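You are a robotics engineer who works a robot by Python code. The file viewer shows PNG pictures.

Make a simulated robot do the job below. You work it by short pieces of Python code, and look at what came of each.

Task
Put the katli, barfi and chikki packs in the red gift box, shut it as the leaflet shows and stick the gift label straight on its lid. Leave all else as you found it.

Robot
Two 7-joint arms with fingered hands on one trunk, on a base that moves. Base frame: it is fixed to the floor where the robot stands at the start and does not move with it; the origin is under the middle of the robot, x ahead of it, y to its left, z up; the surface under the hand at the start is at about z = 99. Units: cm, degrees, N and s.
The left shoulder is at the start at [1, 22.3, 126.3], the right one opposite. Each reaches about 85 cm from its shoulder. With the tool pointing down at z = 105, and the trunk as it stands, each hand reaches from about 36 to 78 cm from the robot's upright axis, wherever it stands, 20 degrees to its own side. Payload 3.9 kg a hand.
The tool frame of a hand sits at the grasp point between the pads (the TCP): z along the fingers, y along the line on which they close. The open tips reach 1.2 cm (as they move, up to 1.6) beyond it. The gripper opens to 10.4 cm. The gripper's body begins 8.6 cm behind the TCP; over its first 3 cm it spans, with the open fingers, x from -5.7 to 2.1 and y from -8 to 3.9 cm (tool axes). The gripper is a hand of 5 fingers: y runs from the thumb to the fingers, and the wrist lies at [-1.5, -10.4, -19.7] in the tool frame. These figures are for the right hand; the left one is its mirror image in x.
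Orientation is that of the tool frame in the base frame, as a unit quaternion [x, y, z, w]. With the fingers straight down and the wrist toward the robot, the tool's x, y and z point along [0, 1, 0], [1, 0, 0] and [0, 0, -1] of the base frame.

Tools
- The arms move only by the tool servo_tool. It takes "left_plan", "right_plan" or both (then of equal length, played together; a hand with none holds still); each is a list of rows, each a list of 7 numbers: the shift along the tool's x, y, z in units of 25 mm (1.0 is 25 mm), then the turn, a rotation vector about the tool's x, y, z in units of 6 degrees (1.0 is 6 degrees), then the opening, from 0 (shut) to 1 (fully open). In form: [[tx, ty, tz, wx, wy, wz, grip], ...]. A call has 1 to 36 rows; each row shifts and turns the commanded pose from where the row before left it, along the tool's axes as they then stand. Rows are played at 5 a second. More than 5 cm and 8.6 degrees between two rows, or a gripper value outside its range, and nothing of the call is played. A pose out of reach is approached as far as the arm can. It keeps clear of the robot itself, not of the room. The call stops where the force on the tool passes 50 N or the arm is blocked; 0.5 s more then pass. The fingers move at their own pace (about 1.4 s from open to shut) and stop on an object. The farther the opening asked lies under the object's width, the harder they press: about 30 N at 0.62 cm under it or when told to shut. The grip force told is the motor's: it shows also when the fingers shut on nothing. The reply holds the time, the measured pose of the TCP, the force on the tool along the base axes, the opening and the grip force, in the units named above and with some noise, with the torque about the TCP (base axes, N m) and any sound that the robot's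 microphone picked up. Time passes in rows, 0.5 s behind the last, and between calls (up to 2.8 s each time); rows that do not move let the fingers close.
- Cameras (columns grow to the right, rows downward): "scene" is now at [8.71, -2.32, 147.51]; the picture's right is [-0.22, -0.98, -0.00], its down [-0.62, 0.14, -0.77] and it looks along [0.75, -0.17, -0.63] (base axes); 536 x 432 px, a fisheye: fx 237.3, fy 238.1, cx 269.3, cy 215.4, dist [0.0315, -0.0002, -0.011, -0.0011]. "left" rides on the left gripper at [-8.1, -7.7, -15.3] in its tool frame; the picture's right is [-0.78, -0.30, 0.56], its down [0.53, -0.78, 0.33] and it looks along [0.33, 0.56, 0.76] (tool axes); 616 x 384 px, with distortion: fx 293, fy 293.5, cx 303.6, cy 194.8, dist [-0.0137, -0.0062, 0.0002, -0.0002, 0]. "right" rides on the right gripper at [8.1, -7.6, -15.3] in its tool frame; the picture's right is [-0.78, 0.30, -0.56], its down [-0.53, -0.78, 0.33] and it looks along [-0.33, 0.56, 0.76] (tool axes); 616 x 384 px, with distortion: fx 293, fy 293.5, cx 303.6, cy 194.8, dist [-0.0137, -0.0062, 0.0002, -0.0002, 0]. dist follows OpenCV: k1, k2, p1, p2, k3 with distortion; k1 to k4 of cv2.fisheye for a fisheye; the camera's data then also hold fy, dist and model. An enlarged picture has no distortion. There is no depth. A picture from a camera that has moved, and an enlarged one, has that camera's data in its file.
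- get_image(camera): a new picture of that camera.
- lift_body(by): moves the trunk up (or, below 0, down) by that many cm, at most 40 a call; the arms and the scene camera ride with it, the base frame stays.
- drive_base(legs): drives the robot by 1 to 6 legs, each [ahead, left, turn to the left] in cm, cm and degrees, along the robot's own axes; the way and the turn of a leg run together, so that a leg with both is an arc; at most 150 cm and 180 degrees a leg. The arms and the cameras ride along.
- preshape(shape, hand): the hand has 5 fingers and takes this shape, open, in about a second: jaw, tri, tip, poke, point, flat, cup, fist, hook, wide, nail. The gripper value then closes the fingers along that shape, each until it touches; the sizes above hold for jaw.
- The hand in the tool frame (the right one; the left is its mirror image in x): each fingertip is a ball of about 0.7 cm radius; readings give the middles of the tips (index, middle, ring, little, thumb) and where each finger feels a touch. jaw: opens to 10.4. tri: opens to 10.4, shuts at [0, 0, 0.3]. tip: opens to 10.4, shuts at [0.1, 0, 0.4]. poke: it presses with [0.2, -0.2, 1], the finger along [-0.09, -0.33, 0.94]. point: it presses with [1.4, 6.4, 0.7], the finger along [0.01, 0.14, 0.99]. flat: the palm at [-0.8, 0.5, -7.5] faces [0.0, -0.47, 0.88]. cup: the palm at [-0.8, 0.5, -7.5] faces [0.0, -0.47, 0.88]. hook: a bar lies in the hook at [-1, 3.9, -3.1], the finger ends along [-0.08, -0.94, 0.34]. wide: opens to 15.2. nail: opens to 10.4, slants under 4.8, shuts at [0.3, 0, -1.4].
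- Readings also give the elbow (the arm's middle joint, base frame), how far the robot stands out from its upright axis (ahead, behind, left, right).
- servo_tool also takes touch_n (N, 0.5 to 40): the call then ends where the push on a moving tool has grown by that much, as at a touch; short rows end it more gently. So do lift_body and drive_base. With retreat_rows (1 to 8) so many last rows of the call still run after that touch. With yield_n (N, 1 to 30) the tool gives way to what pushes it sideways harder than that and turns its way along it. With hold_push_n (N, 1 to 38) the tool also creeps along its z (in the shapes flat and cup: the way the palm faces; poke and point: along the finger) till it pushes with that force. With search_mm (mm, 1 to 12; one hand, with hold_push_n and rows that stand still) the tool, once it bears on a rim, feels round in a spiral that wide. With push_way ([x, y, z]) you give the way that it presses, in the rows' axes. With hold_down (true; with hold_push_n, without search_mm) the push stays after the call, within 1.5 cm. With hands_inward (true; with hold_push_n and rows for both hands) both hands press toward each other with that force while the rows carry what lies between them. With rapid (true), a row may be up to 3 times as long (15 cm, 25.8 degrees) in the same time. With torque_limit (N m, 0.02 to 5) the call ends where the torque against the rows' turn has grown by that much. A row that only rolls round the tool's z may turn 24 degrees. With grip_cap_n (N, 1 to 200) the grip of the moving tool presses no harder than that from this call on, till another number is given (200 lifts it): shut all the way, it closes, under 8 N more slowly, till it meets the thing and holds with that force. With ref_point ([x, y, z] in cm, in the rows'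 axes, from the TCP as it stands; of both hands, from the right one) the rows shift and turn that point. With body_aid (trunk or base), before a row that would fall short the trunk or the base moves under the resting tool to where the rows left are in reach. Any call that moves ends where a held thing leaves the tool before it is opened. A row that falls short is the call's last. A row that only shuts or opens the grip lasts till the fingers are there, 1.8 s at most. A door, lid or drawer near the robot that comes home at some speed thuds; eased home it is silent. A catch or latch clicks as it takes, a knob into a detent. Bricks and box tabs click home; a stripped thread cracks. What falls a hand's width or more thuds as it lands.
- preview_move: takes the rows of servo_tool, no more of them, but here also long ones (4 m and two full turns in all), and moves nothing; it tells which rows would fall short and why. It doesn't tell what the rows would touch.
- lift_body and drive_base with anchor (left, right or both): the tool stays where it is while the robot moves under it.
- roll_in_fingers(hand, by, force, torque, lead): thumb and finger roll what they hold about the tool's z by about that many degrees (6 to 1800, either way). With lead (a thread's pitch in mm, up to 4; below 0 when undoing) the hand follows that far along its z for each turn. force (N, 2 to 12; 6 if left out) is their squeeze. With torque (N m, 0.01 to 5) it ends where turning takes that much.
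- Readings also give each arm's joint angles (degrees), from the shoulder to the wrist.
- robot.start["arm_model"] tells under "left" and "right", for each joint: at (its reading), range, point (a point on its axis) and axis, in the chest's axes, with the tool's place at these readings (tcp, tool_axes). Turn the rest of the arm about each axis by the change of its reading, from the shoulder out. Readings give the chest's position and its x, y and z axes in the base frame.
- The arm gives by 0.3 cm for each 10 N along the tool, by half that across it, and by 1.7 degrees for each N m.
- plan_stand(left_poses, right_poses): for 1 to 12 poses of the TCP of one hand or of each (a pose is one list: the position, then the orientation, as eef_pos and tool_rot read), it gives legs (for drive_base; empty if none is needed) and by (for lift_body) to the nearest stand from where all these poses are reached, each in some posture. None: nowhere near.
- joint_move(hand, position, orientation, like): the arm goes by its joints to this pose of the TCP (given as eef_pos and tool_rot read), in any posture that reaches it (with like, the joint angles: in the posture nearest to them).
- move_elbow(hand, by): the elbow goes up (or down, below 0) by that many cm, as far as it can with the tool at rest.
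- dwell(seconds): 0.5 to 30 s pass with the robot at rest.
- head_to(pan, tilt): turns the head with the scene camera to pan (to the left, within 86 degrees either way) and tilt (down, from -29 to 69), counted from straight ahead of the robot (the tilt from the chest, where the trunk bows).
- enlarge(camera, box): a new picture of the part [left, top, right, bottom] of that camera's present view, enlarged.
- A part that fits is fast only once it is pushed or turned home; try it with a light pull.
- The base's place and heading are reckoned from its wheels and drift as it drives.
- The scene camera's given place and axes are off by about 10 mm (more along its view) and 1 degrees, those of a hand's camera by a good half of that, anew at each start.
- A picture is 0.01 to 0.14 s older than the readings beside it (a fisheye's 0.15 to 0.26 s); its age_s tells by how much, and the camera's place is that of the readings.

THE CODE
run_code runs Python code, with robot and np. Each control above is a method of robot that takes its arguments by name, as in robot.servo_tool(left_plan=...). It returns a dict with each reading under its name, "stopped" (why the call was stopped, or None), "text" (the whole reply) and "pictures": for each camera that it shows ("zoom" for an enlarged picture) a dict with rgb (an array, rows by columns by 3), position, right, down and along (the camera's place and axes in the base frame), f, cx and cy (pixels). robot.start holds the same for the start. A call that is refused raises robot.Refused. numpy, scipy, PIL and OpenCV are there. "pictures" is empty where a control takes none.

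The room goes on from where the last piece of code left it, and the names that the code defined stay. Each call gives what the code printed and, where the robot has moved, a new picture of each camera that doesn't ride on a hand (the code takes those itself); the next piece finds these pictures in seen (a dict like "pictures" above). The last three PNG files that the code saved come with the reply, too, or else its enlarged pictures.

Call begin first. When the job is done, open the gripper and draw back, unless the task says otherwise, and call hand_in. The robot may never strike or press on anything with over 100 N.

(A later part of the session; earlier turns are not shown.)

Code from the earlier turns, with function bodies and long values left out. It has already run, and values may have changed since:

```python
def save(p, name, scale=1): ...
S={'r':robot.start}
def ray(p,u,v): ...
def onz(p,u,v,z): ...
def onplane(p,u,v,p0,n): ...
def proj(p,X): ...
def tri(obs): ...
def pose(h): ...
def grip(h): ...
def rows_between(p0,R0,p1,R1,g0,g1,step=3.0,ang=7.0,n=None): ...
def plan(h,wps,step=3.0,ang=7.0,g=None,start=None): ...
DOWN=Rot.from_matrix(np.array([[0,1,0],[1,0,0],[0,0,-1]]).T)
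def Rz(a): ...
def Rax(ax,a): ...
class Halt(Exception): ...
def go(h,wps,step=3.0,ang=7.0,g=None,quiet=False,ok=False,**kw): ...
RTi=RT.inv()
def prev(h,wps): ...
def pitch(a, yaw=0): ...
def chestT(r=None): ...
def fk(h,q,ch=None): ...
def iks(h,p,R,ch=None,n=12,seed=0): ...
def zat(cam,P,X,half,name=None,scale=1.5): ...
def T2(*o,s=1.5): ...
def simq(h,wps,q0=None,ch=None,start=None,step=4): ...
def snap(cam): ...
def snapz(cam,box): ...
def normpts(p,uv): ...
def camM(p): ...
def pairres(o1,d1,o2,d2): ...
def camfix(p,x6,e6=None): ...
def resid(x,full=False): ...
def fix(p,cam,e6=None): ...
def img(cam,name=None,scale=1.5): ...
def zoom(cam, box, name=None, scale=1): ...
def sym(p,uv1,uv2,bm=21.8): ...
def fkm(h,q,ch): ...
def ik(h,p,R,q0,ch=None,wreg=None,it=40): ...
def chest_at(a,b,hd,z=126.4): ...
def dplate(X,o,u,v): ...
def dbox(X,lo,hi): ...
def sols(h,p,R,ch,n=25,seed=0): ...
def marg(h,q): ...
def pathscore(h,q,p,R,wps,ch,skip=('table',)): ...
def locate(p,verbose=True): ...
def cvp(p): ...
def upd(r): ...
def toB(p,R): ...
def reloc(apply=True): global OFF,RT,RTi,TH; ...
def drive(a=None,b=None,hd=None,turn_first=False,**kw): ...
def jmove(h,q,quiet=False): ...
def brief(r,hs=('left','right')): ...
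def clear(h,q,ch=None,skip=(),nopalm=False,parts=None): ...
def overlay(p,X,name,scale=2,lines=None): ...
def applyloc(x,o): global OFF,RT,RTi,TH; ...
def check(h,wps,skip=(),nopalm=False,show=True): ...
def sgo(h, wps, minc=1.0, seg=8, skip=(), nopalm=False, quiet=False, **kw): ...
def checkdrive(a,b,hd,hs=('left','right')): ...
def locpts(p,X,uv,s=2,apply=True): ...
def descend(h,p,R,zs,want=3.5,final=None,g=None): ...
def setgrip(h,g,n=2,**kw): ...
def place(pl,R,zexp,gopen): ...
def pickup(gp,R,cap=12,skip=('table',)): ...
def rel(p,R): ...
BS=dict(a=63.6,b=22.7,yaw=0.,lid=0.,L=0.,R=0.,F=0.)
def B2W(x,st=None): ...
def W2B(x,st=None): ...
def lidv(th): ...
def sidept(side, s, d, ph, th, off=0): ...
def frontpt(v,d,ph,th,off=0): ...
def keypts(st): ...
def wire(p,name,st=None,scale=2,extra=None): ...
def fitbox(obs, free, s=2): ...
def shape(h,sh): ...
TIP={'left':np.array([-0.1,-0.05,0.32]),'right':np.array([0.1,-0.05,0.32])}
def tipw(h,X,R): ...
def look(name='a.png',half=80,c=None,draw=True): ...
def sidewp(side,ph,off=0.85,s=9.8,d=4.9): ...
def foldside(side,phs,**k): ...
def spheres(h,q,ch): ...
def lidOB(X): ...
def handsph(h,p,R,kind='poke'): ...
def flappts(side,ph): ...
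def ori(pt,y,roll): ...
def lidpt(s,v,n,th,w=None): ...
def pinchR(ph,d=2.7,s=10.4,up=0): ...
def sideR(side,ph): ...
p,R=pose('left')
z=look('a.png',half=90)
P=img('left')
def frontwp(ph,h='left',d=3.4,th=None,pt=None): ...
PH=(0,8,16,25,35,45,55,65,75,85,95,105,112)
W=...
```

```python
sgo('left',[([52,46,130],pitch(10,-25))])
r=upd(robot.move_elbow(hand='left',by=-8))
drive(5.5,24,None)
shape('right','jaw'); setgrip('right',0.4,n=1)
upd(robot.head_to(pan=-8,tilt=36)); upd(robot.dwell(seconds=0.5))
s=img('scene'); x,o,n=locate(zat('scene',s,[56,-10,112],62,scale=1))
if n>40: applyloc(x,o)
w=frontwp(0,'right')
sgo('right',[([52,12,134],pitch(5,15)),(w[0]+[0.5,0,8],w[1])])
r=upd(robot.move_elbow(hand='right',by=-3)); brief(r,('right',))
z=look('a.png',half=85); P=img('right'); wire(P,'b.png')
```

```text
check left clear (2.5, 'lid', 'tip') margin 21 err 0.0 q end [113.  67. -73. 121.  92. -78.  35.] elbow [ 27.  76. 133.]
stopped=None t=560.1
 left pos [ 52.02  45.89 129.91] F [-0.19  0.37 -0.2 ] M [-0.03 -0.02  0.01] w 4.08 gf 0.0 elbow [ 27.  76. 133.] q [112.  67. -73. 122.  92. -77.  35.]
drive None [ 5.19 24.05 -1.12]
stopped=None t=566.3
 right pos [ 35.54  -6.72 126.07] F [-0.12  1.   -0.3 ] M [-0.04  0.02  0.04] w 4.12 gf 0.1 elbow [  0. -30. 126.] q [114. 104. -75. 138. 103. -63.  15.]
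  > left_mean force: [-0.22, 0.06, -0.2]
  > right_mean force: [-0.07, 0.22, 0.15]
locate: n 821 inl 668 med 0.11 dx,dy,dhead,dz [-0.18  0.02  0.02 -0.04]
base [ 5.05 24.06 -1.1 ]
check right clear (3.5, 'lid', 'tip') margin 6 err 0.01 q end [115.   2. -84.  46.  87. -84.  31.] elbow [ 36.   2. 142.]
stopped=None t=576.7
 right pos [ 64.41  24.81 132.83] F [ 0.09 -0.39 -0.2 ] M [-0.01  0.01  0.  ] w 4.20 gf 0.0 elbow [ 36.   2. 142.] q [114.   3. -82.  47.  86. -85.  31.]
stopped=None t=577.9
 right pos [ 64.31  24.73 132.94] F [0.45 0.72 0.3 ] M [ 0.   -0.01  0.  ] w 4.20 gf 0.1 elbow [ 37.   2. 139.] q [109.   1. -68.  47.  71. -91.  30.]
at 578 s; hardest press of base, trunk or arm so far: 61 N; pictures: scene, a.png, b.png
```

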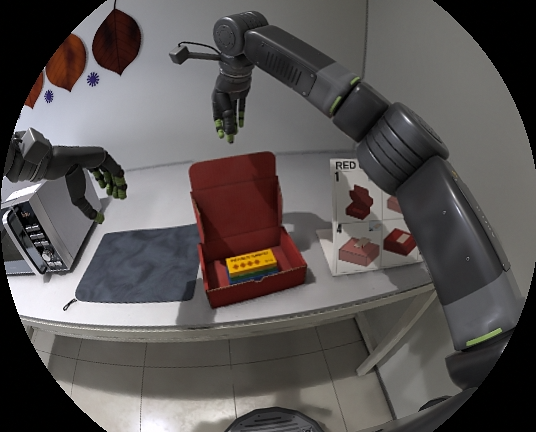

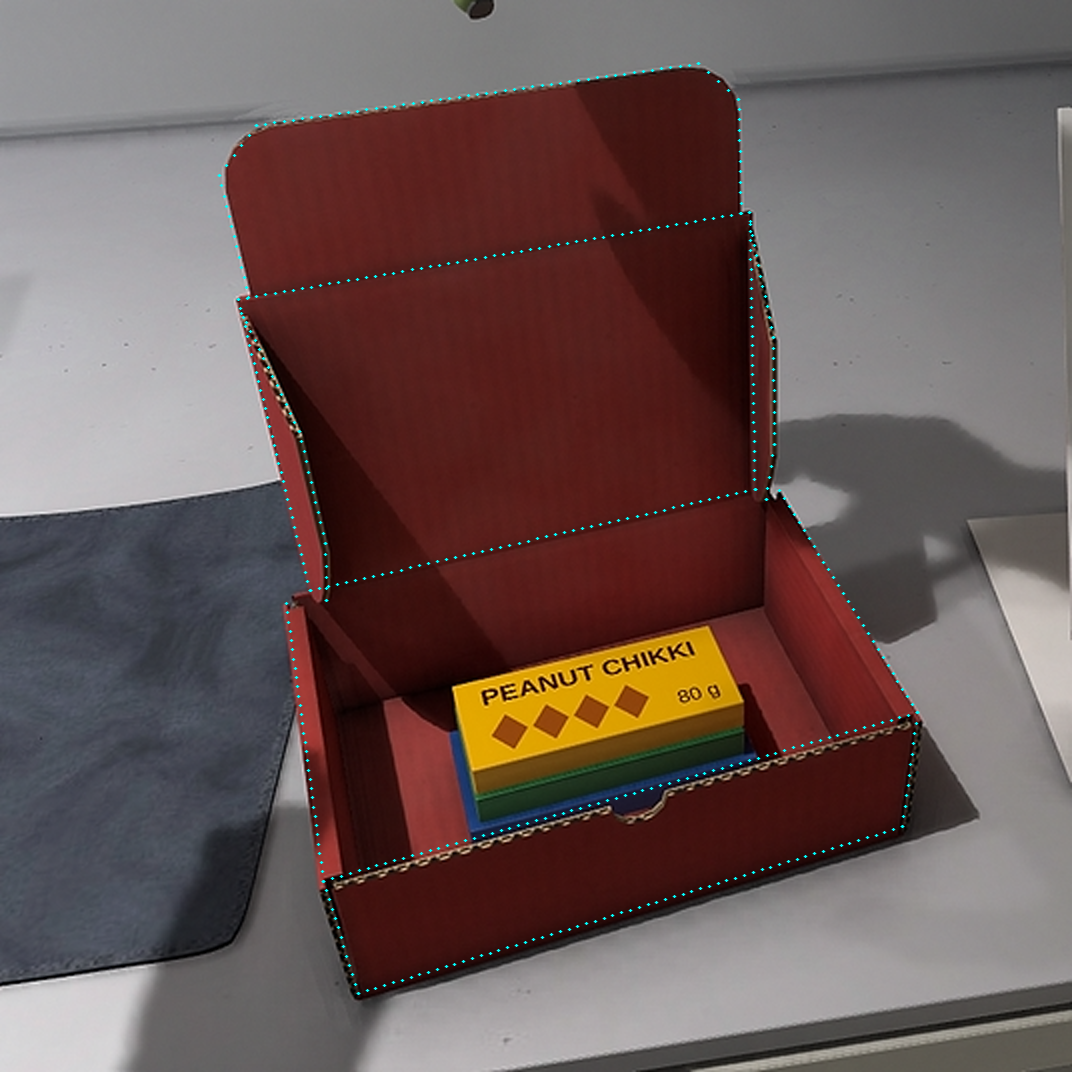

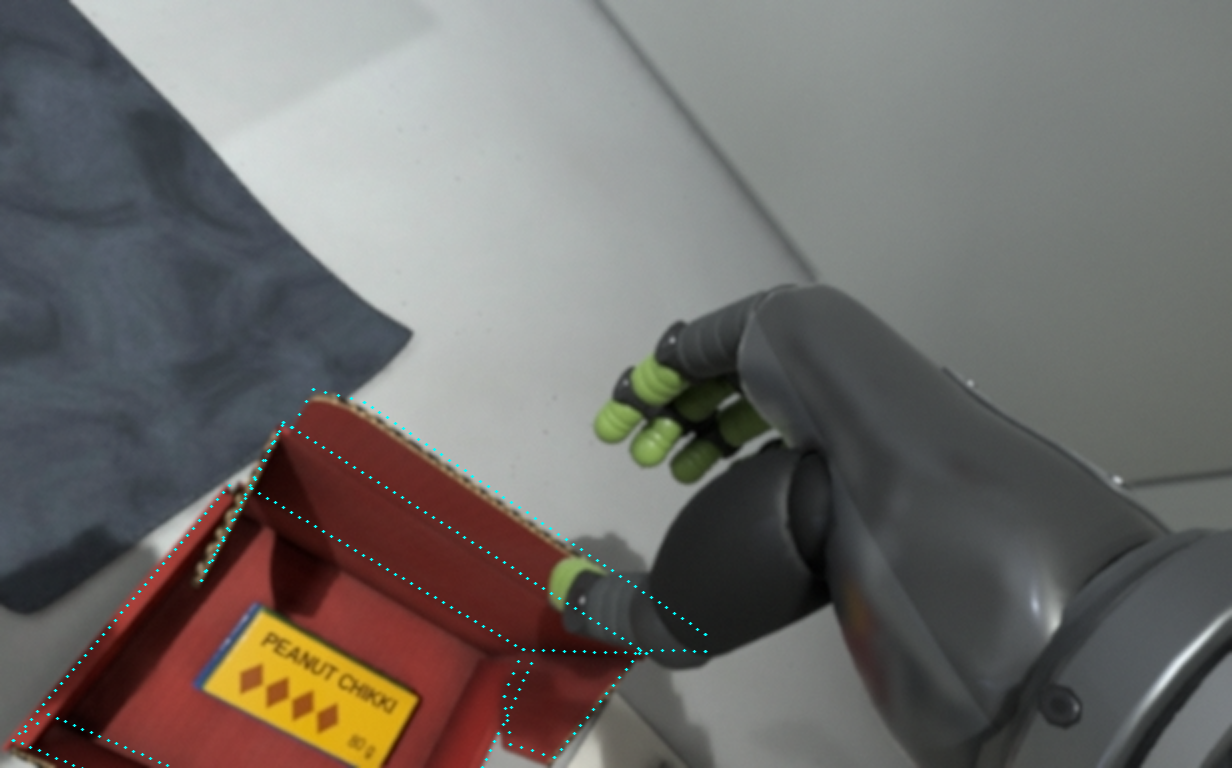

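```python
BS['a']-=0.15
r=go('right',[frontwp(0,'right')],step=1.0,touch_n=2.5)
r=setgrip('right',0.0,n=3,grip_cap_n=18)
def foldfront(phs,**k):
    for ph in phs:
        w=frontwp(ph,'right',**k); c,m,e=check('right',[w],skip=('lid',),show=False)
        if c<1.5 or e>0.4: check('right',[w],skip=('lid',)); raise Halt('unsafe')
        r=go('right',[w],step=0.4,ang=3,quiet=True); r=upd(robot.dwell(seconds=0.5)); F=RTi.apply(r['right_mean force'])
        print(ph,F,r['right_moment'],r.get('right_touch'),np.round(r['right_joint angles']))
        if np.linalg.norm(F)>16: raise Halt('force')
foldfront((4,8,16,25,35))
z=look('a.png',half=85)
```

```text
stopped=None t=582.1
 right pos [ 63.64  24.72 124.9 ] F [ 0.31 -0.03  1.3 ] M [-0.    0.01  0.03] w 4.20 gf 0.0 elbow [ 38.  -1. 133.] q [ 99.   8. -69.  64.  67. -88.  39.]
stopped=None t=584.5
 right pos [ 63.6   24.73 124.88] F [1.72 0.08 0.7 ] M [0.01 0.02 0.05] w 0.02 gf 18.4 elbow [ 38.  -1. 134.] q [ 99.   8. -69.  64.  67. -88.  39.]
  > left_mean force: [0.05, -0.2, 0.06]
  > right_mean force: [-0.06, 0.03, 0.06]
  > right_touch: [[0.55, -0.04, 0.41], [-1.04, -0.27, 0.34], [-2.76, -0.42, 0.02], -, [0.05, -0.51, 0.29]]
4 [ 0.09 -0.92 -0.26] [0.01 0.12 0.1 ] [[0.52, -0.23, 0.28], [-1.04, -0.28, 0.15], [-2.61, -0.39, 0.0], [-4.34, -0.39, -1.32], [-0.02, -0.46, 0.26]] [ 96.  14. -70.  80.  57. -82.  48.]
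8 [-1.    0.07  2.41] [-0.05  0.24  0.07] [[0.49, 0.18, -1.62], [-1.04, -0.31, 0.19], [-2.69, -0.4, -0.05], [-4.3, -0.42, -1.36], [0.02, -0.51, 0.38]] [ 95.  19. -74.  93.  46. -78.  58.]
16 [-0.86 -1.25  3.8 ] [-0.05  0.29  0.09] [[0.93, 0.31, -1.49], [-1.11, -0.33, 0.15], [-2.79, -0.49, -0.21], [-4.27, -0.3, -1.23], [0.0, -0.5, 0.36]] [ 91.  22. -76. 103.  31. -75.  66.]
25 [-1.78 -1.28  4.18] [-0.1   0.28  0.07] [[0.83, 0.67, -1.71], [-1.14, -0.36, 0.14], [-2.85, -0.49, -0.07], [-4.25, -0.27, -1.34], [-0.06, -0.61, 0.43]] [ 88.  25. -79. 110.  15. -74.  73.]
35 [-1.52  0.39  4.24] [-0.13  0.26  0.08] [[0.82, 0.53, -1.84], [-1.14, -0.28, 0.19], [-2.61, -0.31, -0.11], [-4.29, -0.1, -1.29], [0.07, -0.55, 0.4]] [ 84.  26. -80. 113.   1. -74.  78.]
at 594 s; hardest press of base, trunk or arm so far: 61 N; pictures: scene, a.png
```

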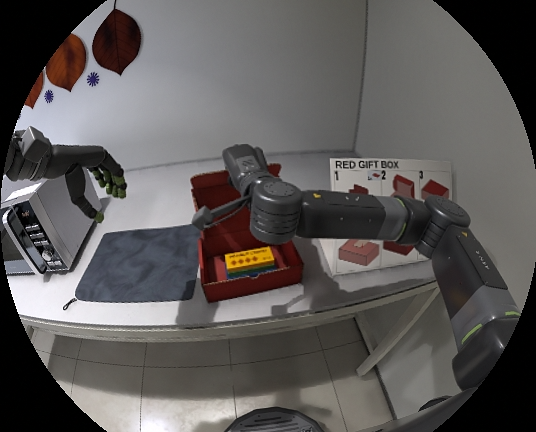

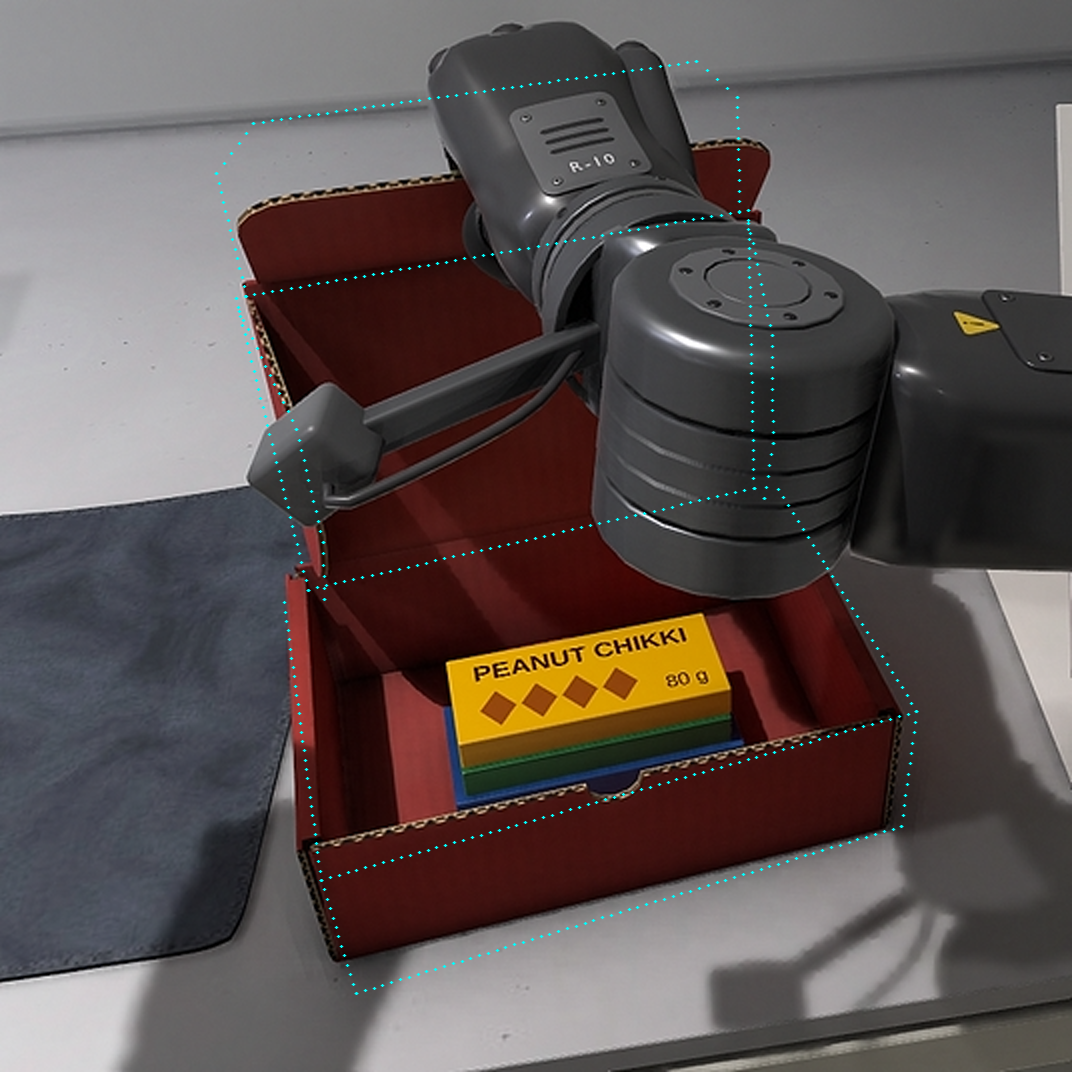

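```python
foldfront((45,55,65,75,85))
sgo('left',[([50,50,118],pitch(40,-95))],quiet=True,skip=('lid',))
z=look('a.png',half=85); P=img('left'); wire(P,'b.png')
```

```text
45 [-1.04 -0.89  0.77] [-0.09  0.25  0.01] [[0.8, 0.23, -1.52], [-0.95, -0.38, 0.17], [-2.68, -0.42, -0.19], [-4.28, -0.32, -1.31], [-0.11, -0.56, 0.38]] [ 81.  27. -84. 115. -12. -74.  83.]
55 [-0.97 -1.22  3.39] [-0.07  0.15 -0.02] [[0.7, 0.28, -1.4], [-0.97, -0.3, 0.25], [-2.71, -0.3, -0.23], [-4.2, -0.34, -1.36], [-0.01, -0.46, 0.4]] [ 78.  27. -85. 116. -21. -74.  86.]
65 [-1.   -0.64  6.79] [-0.17  0.    0.04] [[0.25, 0.0, 0.22], [-1.01, -0.11, 0.37], [-2.76, -0.31, -0.11], [-4.03, -0.32, -1.29], [-0.1, -0.45, 0.3]] [ 75.  27. -87. 115. -30. -74.  89.]
75 [-1.04 -0.93  8.8 ] [-0.1  -0.07 -0.02] [[0.35, -0.06, 0.4], [-0.99, -0.21, 0.32], [-2.69, -0.31, -0.13], [-4.3, -0.42, -1.29], [0.03, -0.44, 0.23]] [ 73.  28. -88. 115. -36. -74.  91.]
85 [-0.78 -1.06  9.65] [-0.02 -0.1   0.  ] [[0.36, 0.0, 0.5], [-0.84, -0.13, 0.4], [-2.68, -0.29, -0.02], None, [0.07, -0.41, 0.25]] [ 72.  27. -90. 113. -42. -74.  94.]
at 608 s; hardest press of base, trunk or arm so far: 61 N; pictures: scene, a.png, b.png
```

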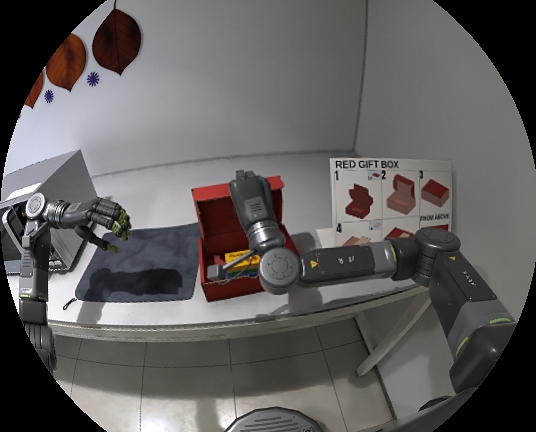

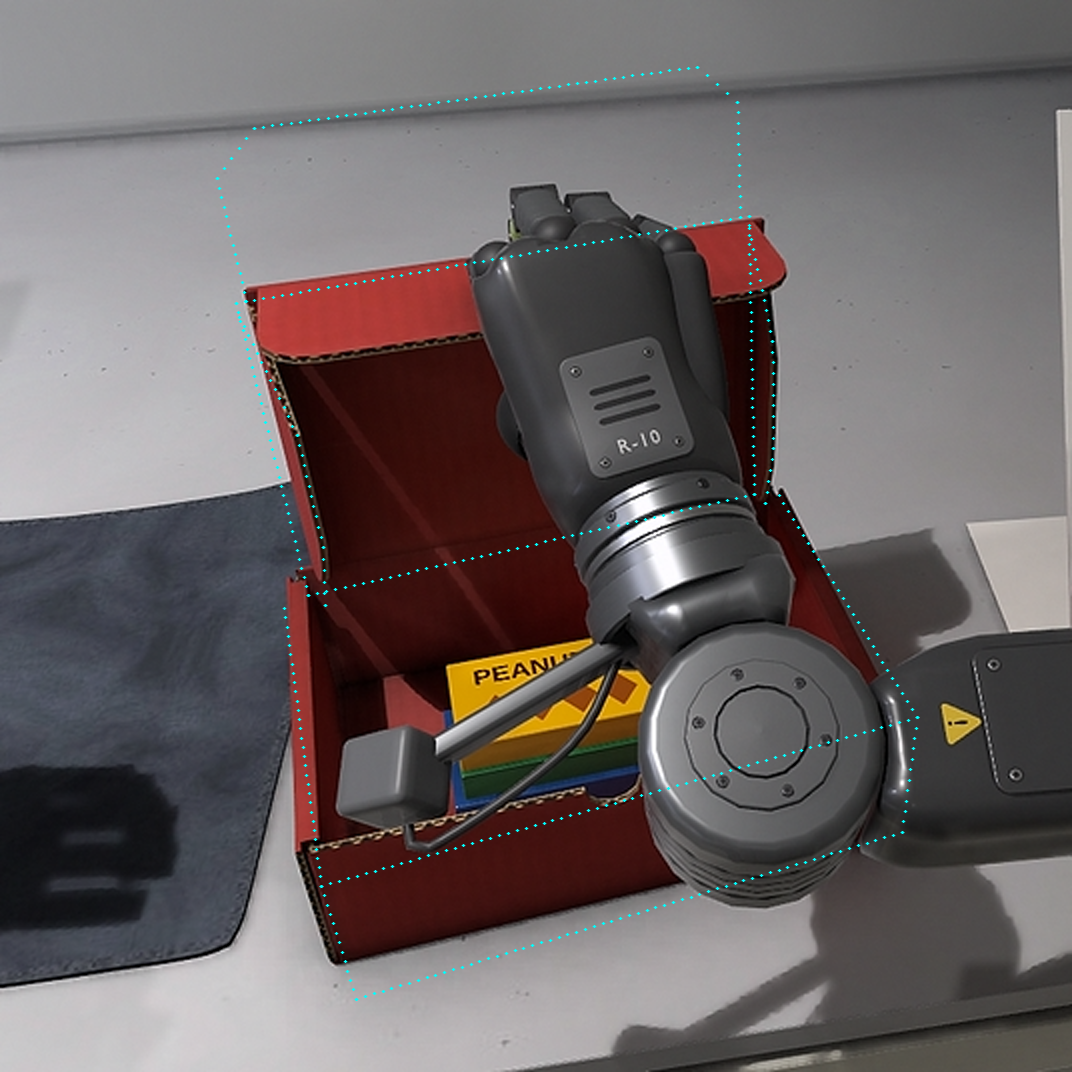

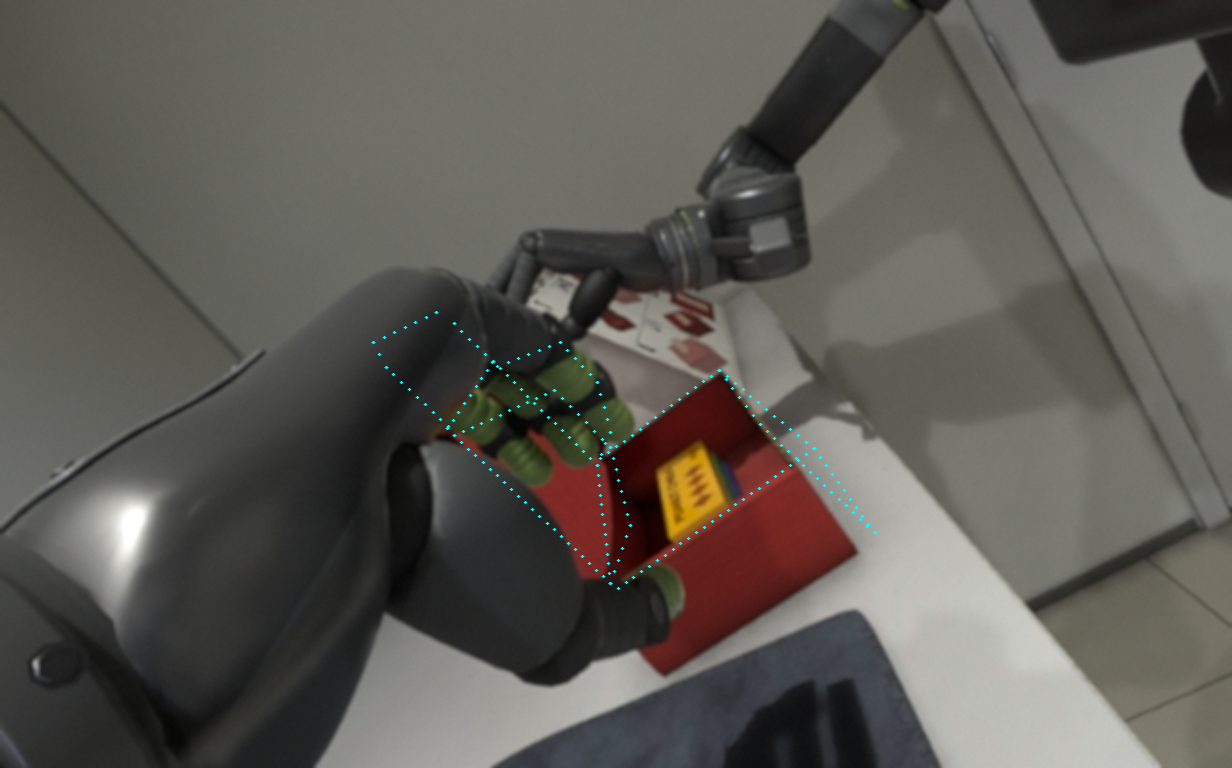

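```python
stF=dict(BS)
fitbox([(z,dict(FLbot=(333,964),FLtop=(297,849),BLtop=(288,578),lidL=(245,289),lidR=(765,217),fcL=(293,360),fcR=(765,293),BRtop=(786,494)))],['a','b','yaw','lid','F'])
stN=dict(BS); BS.update(stF)
foldfront((93,),pt=80); foldfront((101,),pt=84); foldfront((108,),pt=87)
z=look('a.png',half=85,draw=False)
```

```text
{'a': 62.8, 'b': 23.4, 'yaw': 5.4, 'lid': -1.0, 'L': 102.0, 'R': 102.3, 'F': 86.5, 'w': 0.5} err cm [0.06 0.07 0.12 0.06 0.17 0.31 0.09 0.1 ]
93 [-0.58  0.54  6.67] [-0.03 -0.09 -0.01] [[0.41, -0.01, 0.44], [-1.12, -0.11, 0.39], [-2.71, -0.34, 0.01], None, [-0.04, -0.41, 0.16]] [ 70.  27. -91. 112. -49. -76.  96.]
101 [-0.52  1.22  9.43] [-0.05 -0.16  0.  ] [[0.48, -0.02, 0.53], [-1.24, -0.07, 0.5], [-2.68, -0.29, 0.2], None, [-0.1, -0.42, 0.13]] [ 68.  26. -92. 109. -56. -75. 100.]
108 [-0.76  0.1  12.97] [-0.   -0.31 -0.05] [[0.56, 0.07, 0.55], [-1.34, 0.01, 0.56], [-2.8, -0.15, 0.21], None, [-0.12, -0.34, 0.06]] [ 67.  26. -93. 106. -62. -76. 103.]
at 613 s; hardest press of base, trunk or arm so far: 61 N; pictures: scene, a.png
```

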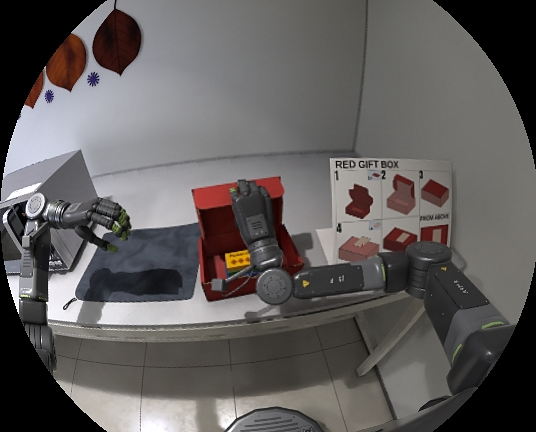

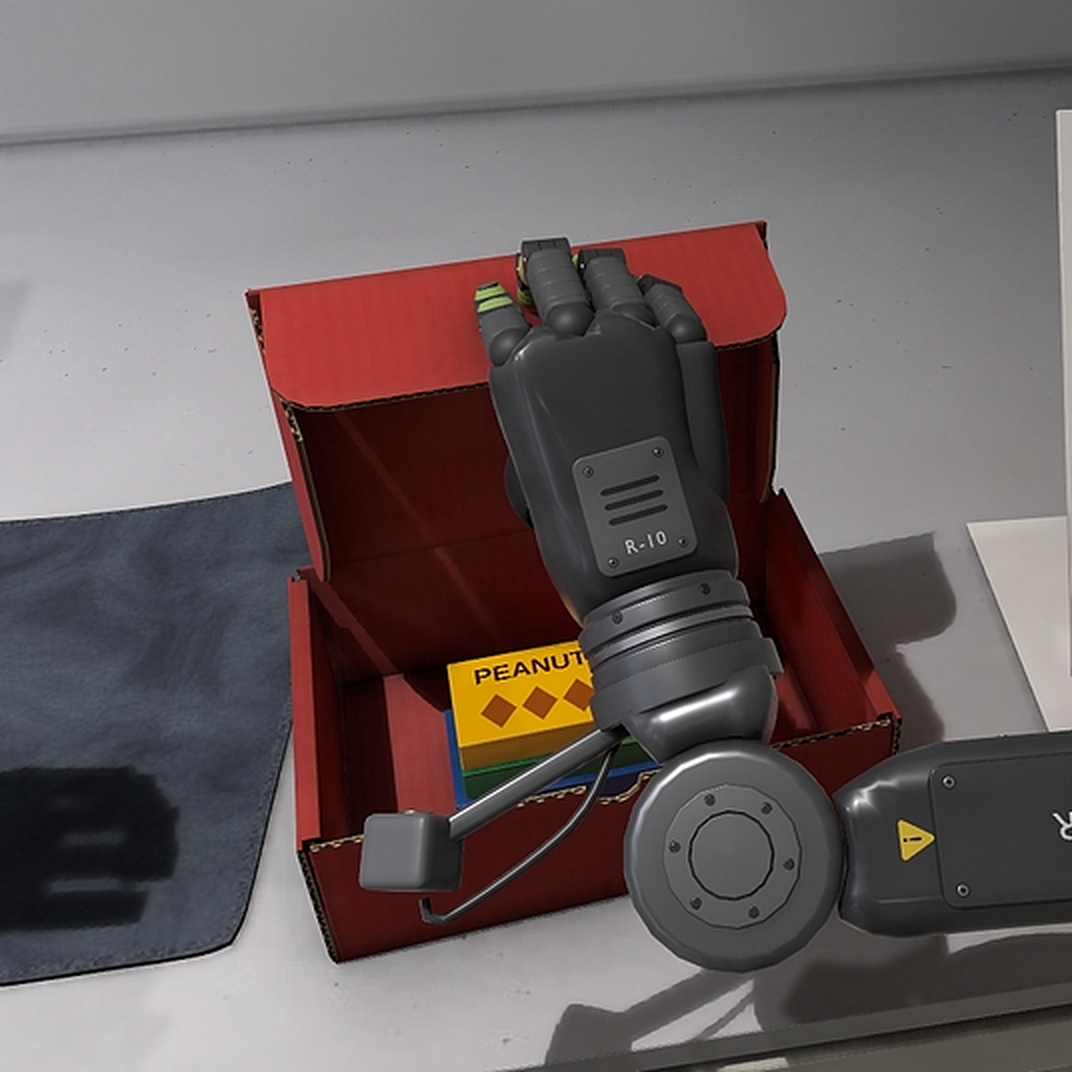

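```python
BS.update(stN)
fitbox([(z,dict(FLbot=(336,964),FLtop=(297,849),FRtop=(903,717),BLtop=(288,578),lidL=(246,292),lidR=(767,222),fcL=(307,409),fcR=(768,340),BRtop=(785,491)))],['a','b','yaw','lid','F'])
stN=dict(BS)
sgo('left',[([58,52,112],pitch(45,-92))],quiet=True,skip=('lid',))
P=img('left'); wire(P,'b.png'); P2=img('right'); wire(P2,'c.png')
```

```text
{'a': 62.8, 'b': 23.4, 'yaw': 5.8, 'lid': 0.5, 'L': 102.0, 'R': 102.3, 'F': 102.1, 'w': 0.5} err cm [0.08 0.07 0.16 0.16 0.11 0.1  0.26 0.16 0.06]
at 614 s; hardest press of base, trunk or arm so far: 61 N; pictures: scene, b.png, c.png
```

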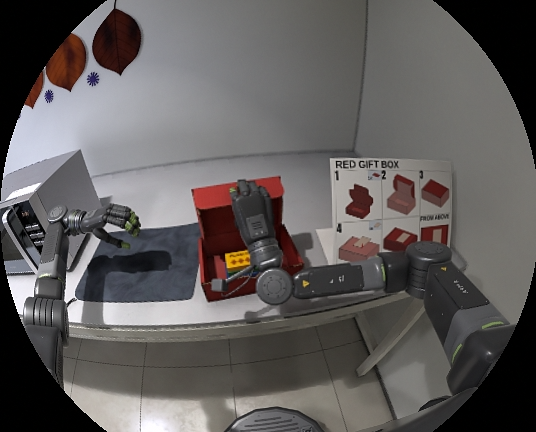

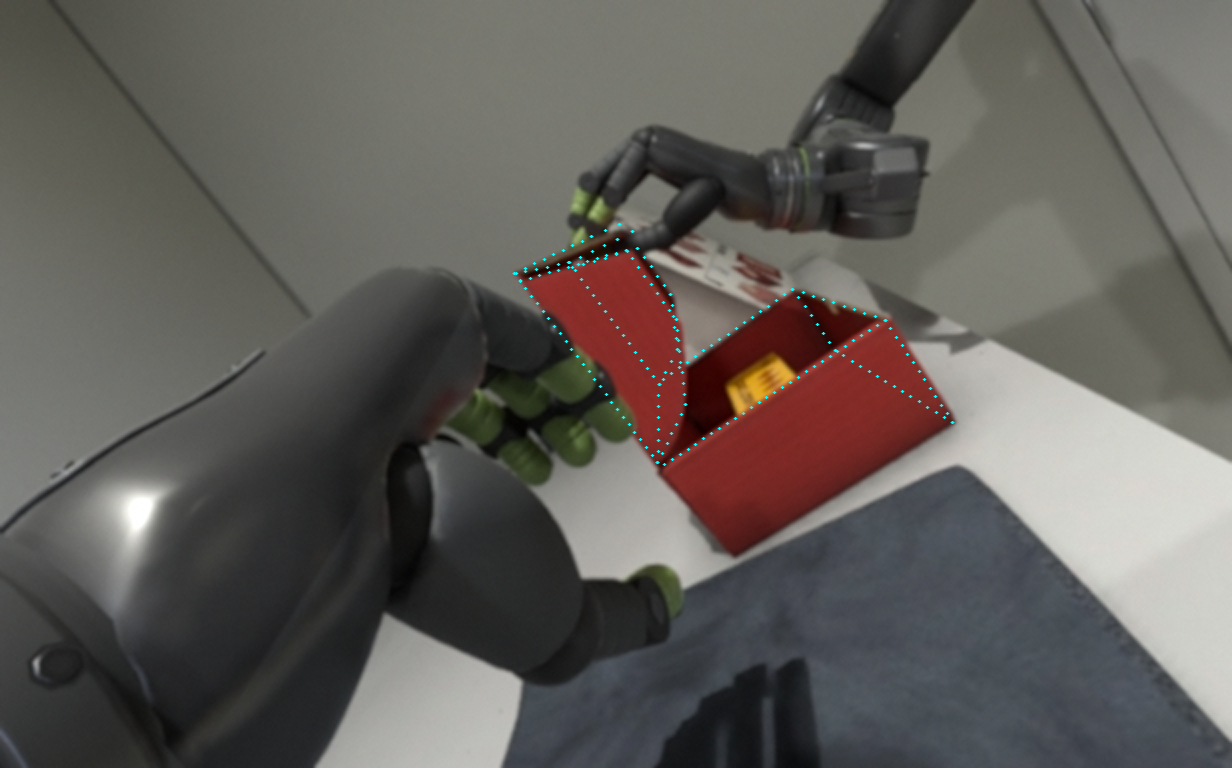

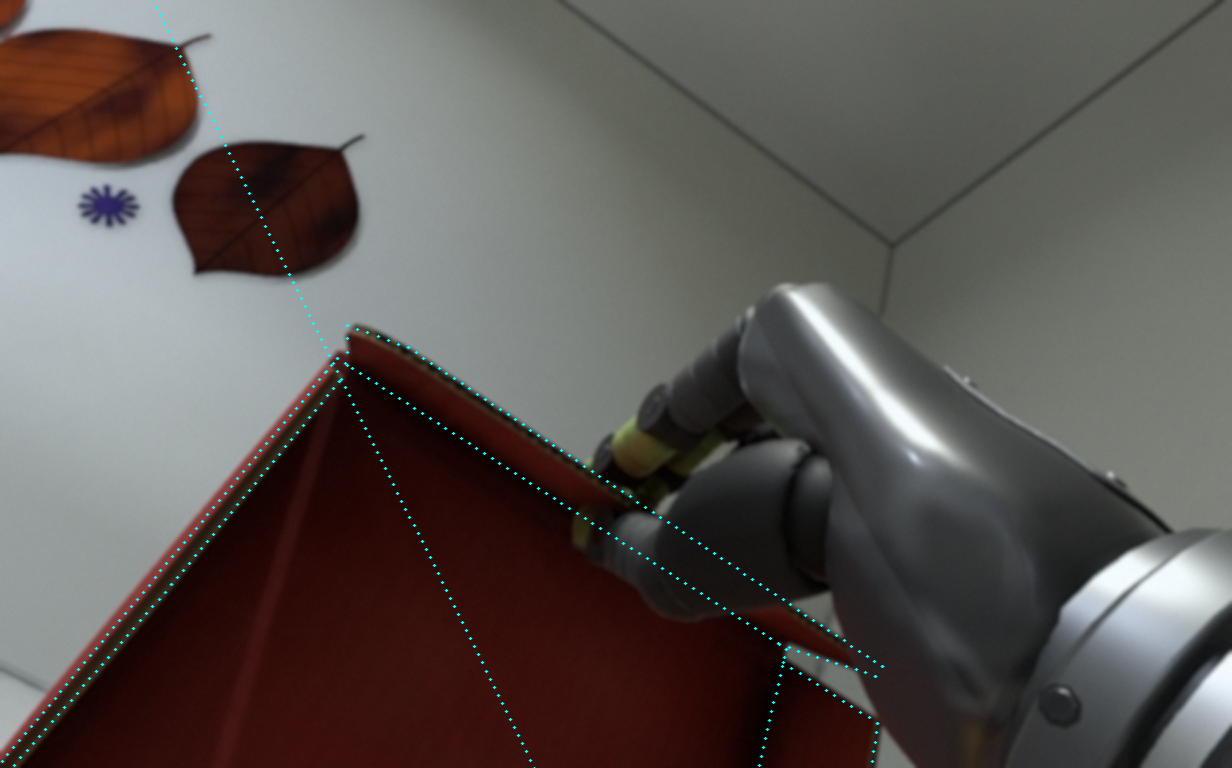

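```python
BS.update(stF)
foldfront((110,),pt=94); foldfront((115,),pt=98)
P2=img('right','c.png')
foldfront((95,),pt=85); foldfront((75,),pt=72)
setgrip('right',0.35,n=2)
p,R=pose('right'); go('right',[(p-R.apply([0,0,8]),R)],step=1.5,quiet=True)
BS.update(stN); BS['F']=72
p,R=pose('right'); sgo('right',[(p+[-4,-12,6],pitch(45,20))],quiet=True,skip=('lid',))
z=look('a.png',half=85); P=img('left'); wire(P,'b.png')
```

```text
check right clear (-0.2, 'boxwalls', 'wrist') margin 36 err 0.0 q end [ 66.  24. -95. 101. -70. -79. 109.] elbow [ 34. -10. 115.]
Traceback (most recent call last):
  File "code104", line 3, in <module>
    foldfront((110,),pt=94); foldfront((115,),pt=98)
    ~~~~~~~~~^^^^^^^^^^^^^^
  File "code100", line 8, in foldfront
    if c<1.5 or e>0.4: check('right',[w],skip=('lid',)); raise Halt('unsafe')
                                                         ^^^^^^^^^^^^^^^^^^^^
Halt: unsafe
at 614 s; hardest press of base, trunk or arm so far: 61 N; pictures: none, as the robot has not moved
```

```python
foldfront((92,),pt=80); foldfront((72,),pt=68)
setgrip('right',0.35,n=2)
p,R=pose('right'); go('right',[(p-R.apply([0,0,8]),R)],step=1.5,quiet=True)
BS.update(stN); BS['F']=68
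p,R=pose('right'); sgo('right',[(p+[-2,-12,5],pitch(40,25))],quiet=True,skip=('lid',))
z=look('a.png',half=85); P=img('left'); wire(P,'b.png')
```

```text
92 [ 0.39 -0.44  8.5 ] [ 0.02 -0.23  0.03] [[0.47, -0.03, 0.55], [-1.2, -0.09, 0.53], [-2.74, -0.3, 0.2], None, [-0.11, -0.42, 0.09]] [ 70.  27. -91. 111. -49. -75.  96.]
72 [0.5  1.33 1.92] [ 0.07 -0.05  0.01] [[0.42, -0.2, 0.53], [-1.12, -0.18, 0.43], [-2.78, -0.4, 0.15], None, [-0.1, -0.52, 0.2]] [ 75.  28. -86. 116. -28. -75.  88.]
stopped=None t=619.2
 right pos [ 60.1   23.91 122.5 ] F [ 0.43  0.81 -0.6 ] M [-0.02 -0.01 -0.02] w 3.64 gf 0.2 elbow [ 35. -12. 120.] q [ 75.  28. -86. 116. -27. -75.  88.]
  > left_mean force: [-0.06, 0.17, -0.06]
  > right_mean force: [0.34, 0.51, 0.8]
at 624 s; hardest press of base, trunk or arm so far: 61 N; pictures: scene, a.png, b.png
```

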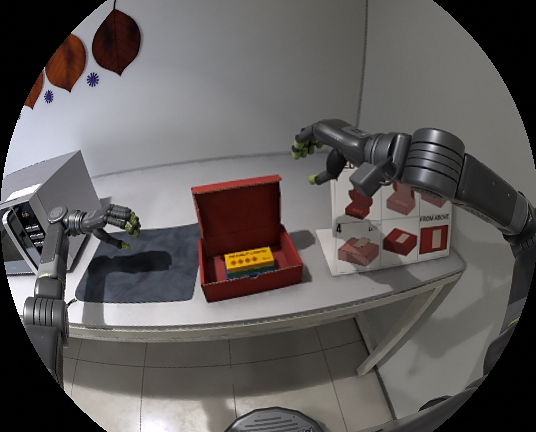

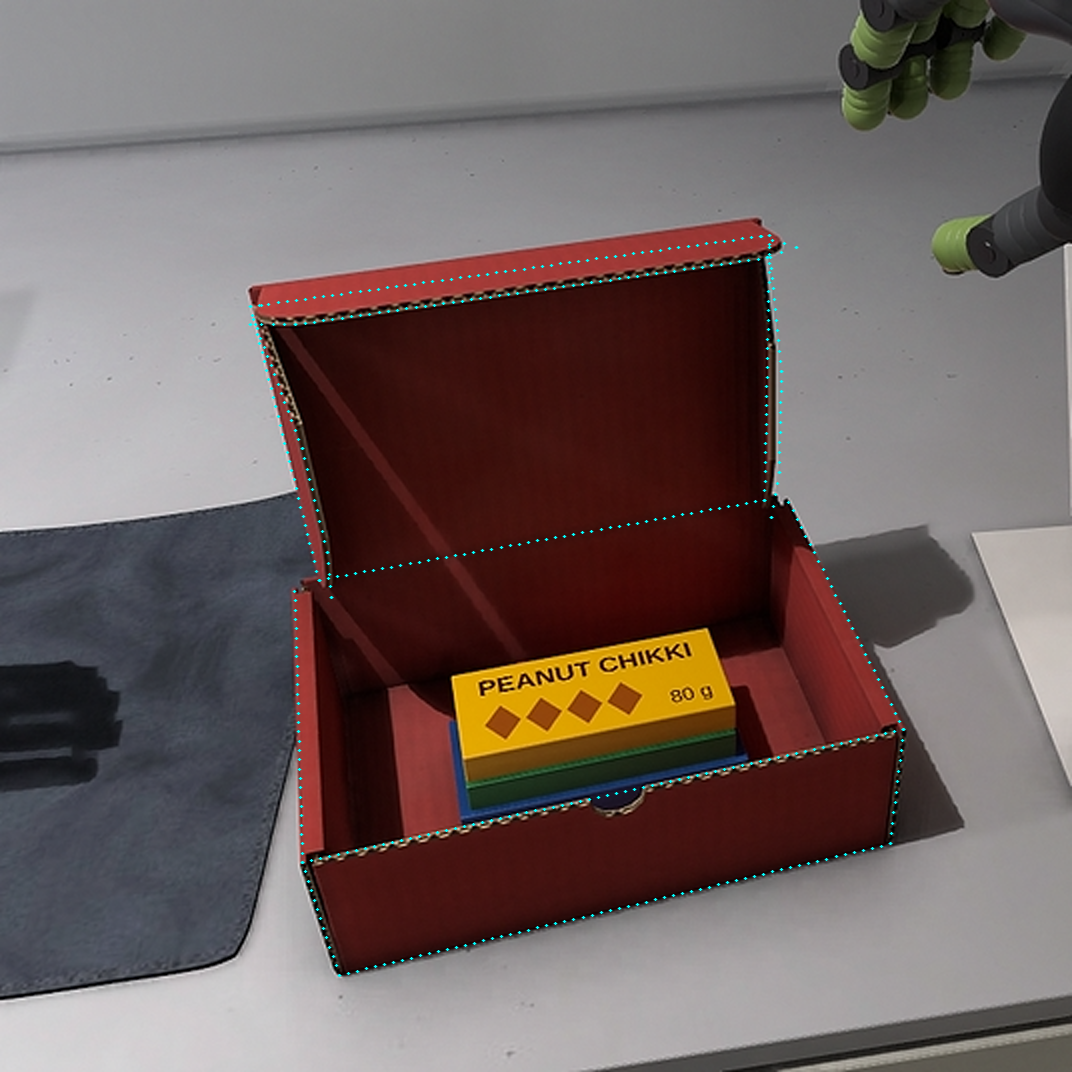

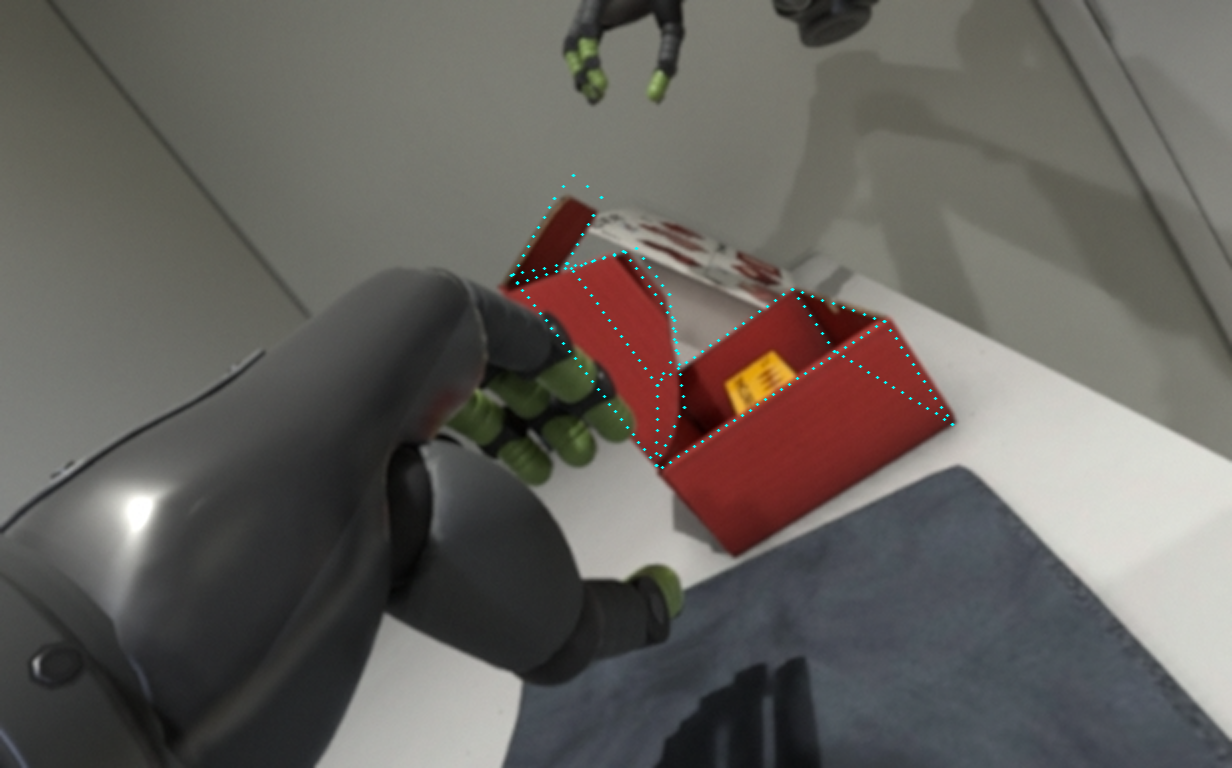

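```python
fitbox([(z,dict(FLbot=(339,976),FRbot=(891,843),FLtop=(301,862),FRtop=(907,729),BLtop=(293,590),BRtop=(789,502),lidL=(249,289),lidR=(760,219))),(P,dict(lidL=(503,289),FLtop=(888,321),FLbot=(956,423),BLbot=(737,556),tipL=(618,257),fcL=(572,197)))],['a','b','yaw','lid','F'])
shape('right','poke'); TIP['right']=np.array(S['r']['right_fingertips'][0])
def pokeF(th,ph,d=4.2,off=0.9,v=0.0):
    R=pitch(np.interp(th,[-5,70],[22,52]),BS['yaw']+5); return tipw('right',B2W(frontpt(v,d,ph,th,off)),R)
th0=BS['lid']; w=pokeF(th0,BS['F'],off=3)
sgo('right',[(w[0]+[-2,-3,4],w[1]),w],minc=0.7)
check('right',[pokeF(t,88) for t in (th0,10,25,40,55,70)],skip=('lid',))
def step(w,h='right',lim=12,**kw):
    r=go(h,[w],step=0.5,ang=3,quiet=True,**kw); r=upd(robot.dwell(seconds=0.5)); F=RTi.apply(r[h+'_mean force'])
    print('F',F,'M',r[h+'_moment'],r.get(h+'_touch'),[l for l in r['text'].split('\n') if 'sound' in l or 'heard' in l])
    if np.linalg.norm(F)>lim: raise Halt('force')
for th,ph in [(th0,BS['F']),(th0+1,84),(0,94),(8,94),(16,93),(24,92)]:
    print(th,ph,end=' '); step(pokeF(th,ph))
BS.update(lid=24,F=92)
z=look('a.png',half=85); P=img('left'); wire(P,'b.png')
```

```text
{'a': 62.8, 'b': 23.4, 'yaw': 6.0, 'lid': -4.1, 'L': 102.0, 'R': 102.3, 'F': 80.8, 'w': 0.5} err cm [0.07 0.03 0.14 0.11 0.15 0.05 0.24 0.22 0.36 0.14 0.14 0.17 0.67 0.08]
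check right clear (1.9, 'lid', 'poke0') margin 14 err 0.0 q end [ 99.  24. -80. 102.  47. -78.  68.] elbow [ 36. -10. 133.]
stopped=None t=630.4
 right pos [ 60.36  22.72 125.6 ] F [-0.74  0.55  0.1 ] M [-0.03 -0.05  0.02] w 0.01 gf 0.1 elbow [ 36. -11. 133.] q [100.  25. -80. 102.  48. -78.  68.]
check right clear (0.8, 'boxwalls', 'poke0') margin 6 err 0.0 q end [  74.   28. -113.  134.  -29. -100.  101.] elbow [ 34. -12. 119.]
-4.0599407598219415 80.77153537562961 F [-0.05  0.34  1.28] M [0.01 0.03 0.  ] [[0.31, -0.41, 0.7], None, None, None, None] []
-3.0599407598219415 84 F [0.28 0.54 1.12] M [-0.03  0.   -0.01] [[0.13, -0.32, 0.81], None, None, None, None] []
0 94 F [-0.3   1.08  2.16] M [0.05 0.   0.03] [[0.37, 0.38, 1.16], None, None, None, None] []
8 94 F [0.28 0.7  2.53] M [ 0.01 -0.02  0.  ] [[0.55, 0.34, 1.08], None, None, None, None] []
16 93 F [-0.12 -0.05  1.97] M [ 0.    0.   -0.03] [[0.54, 0.53, 1.2], None, None, None, None] []
24 92 F [-0.26  0.35  0.05] M [-0.    0.02  0.02] None []
at 642 s; hardest press of base, trunk or arm so far: 61 N; pictures: scene, a.png, b.png
```

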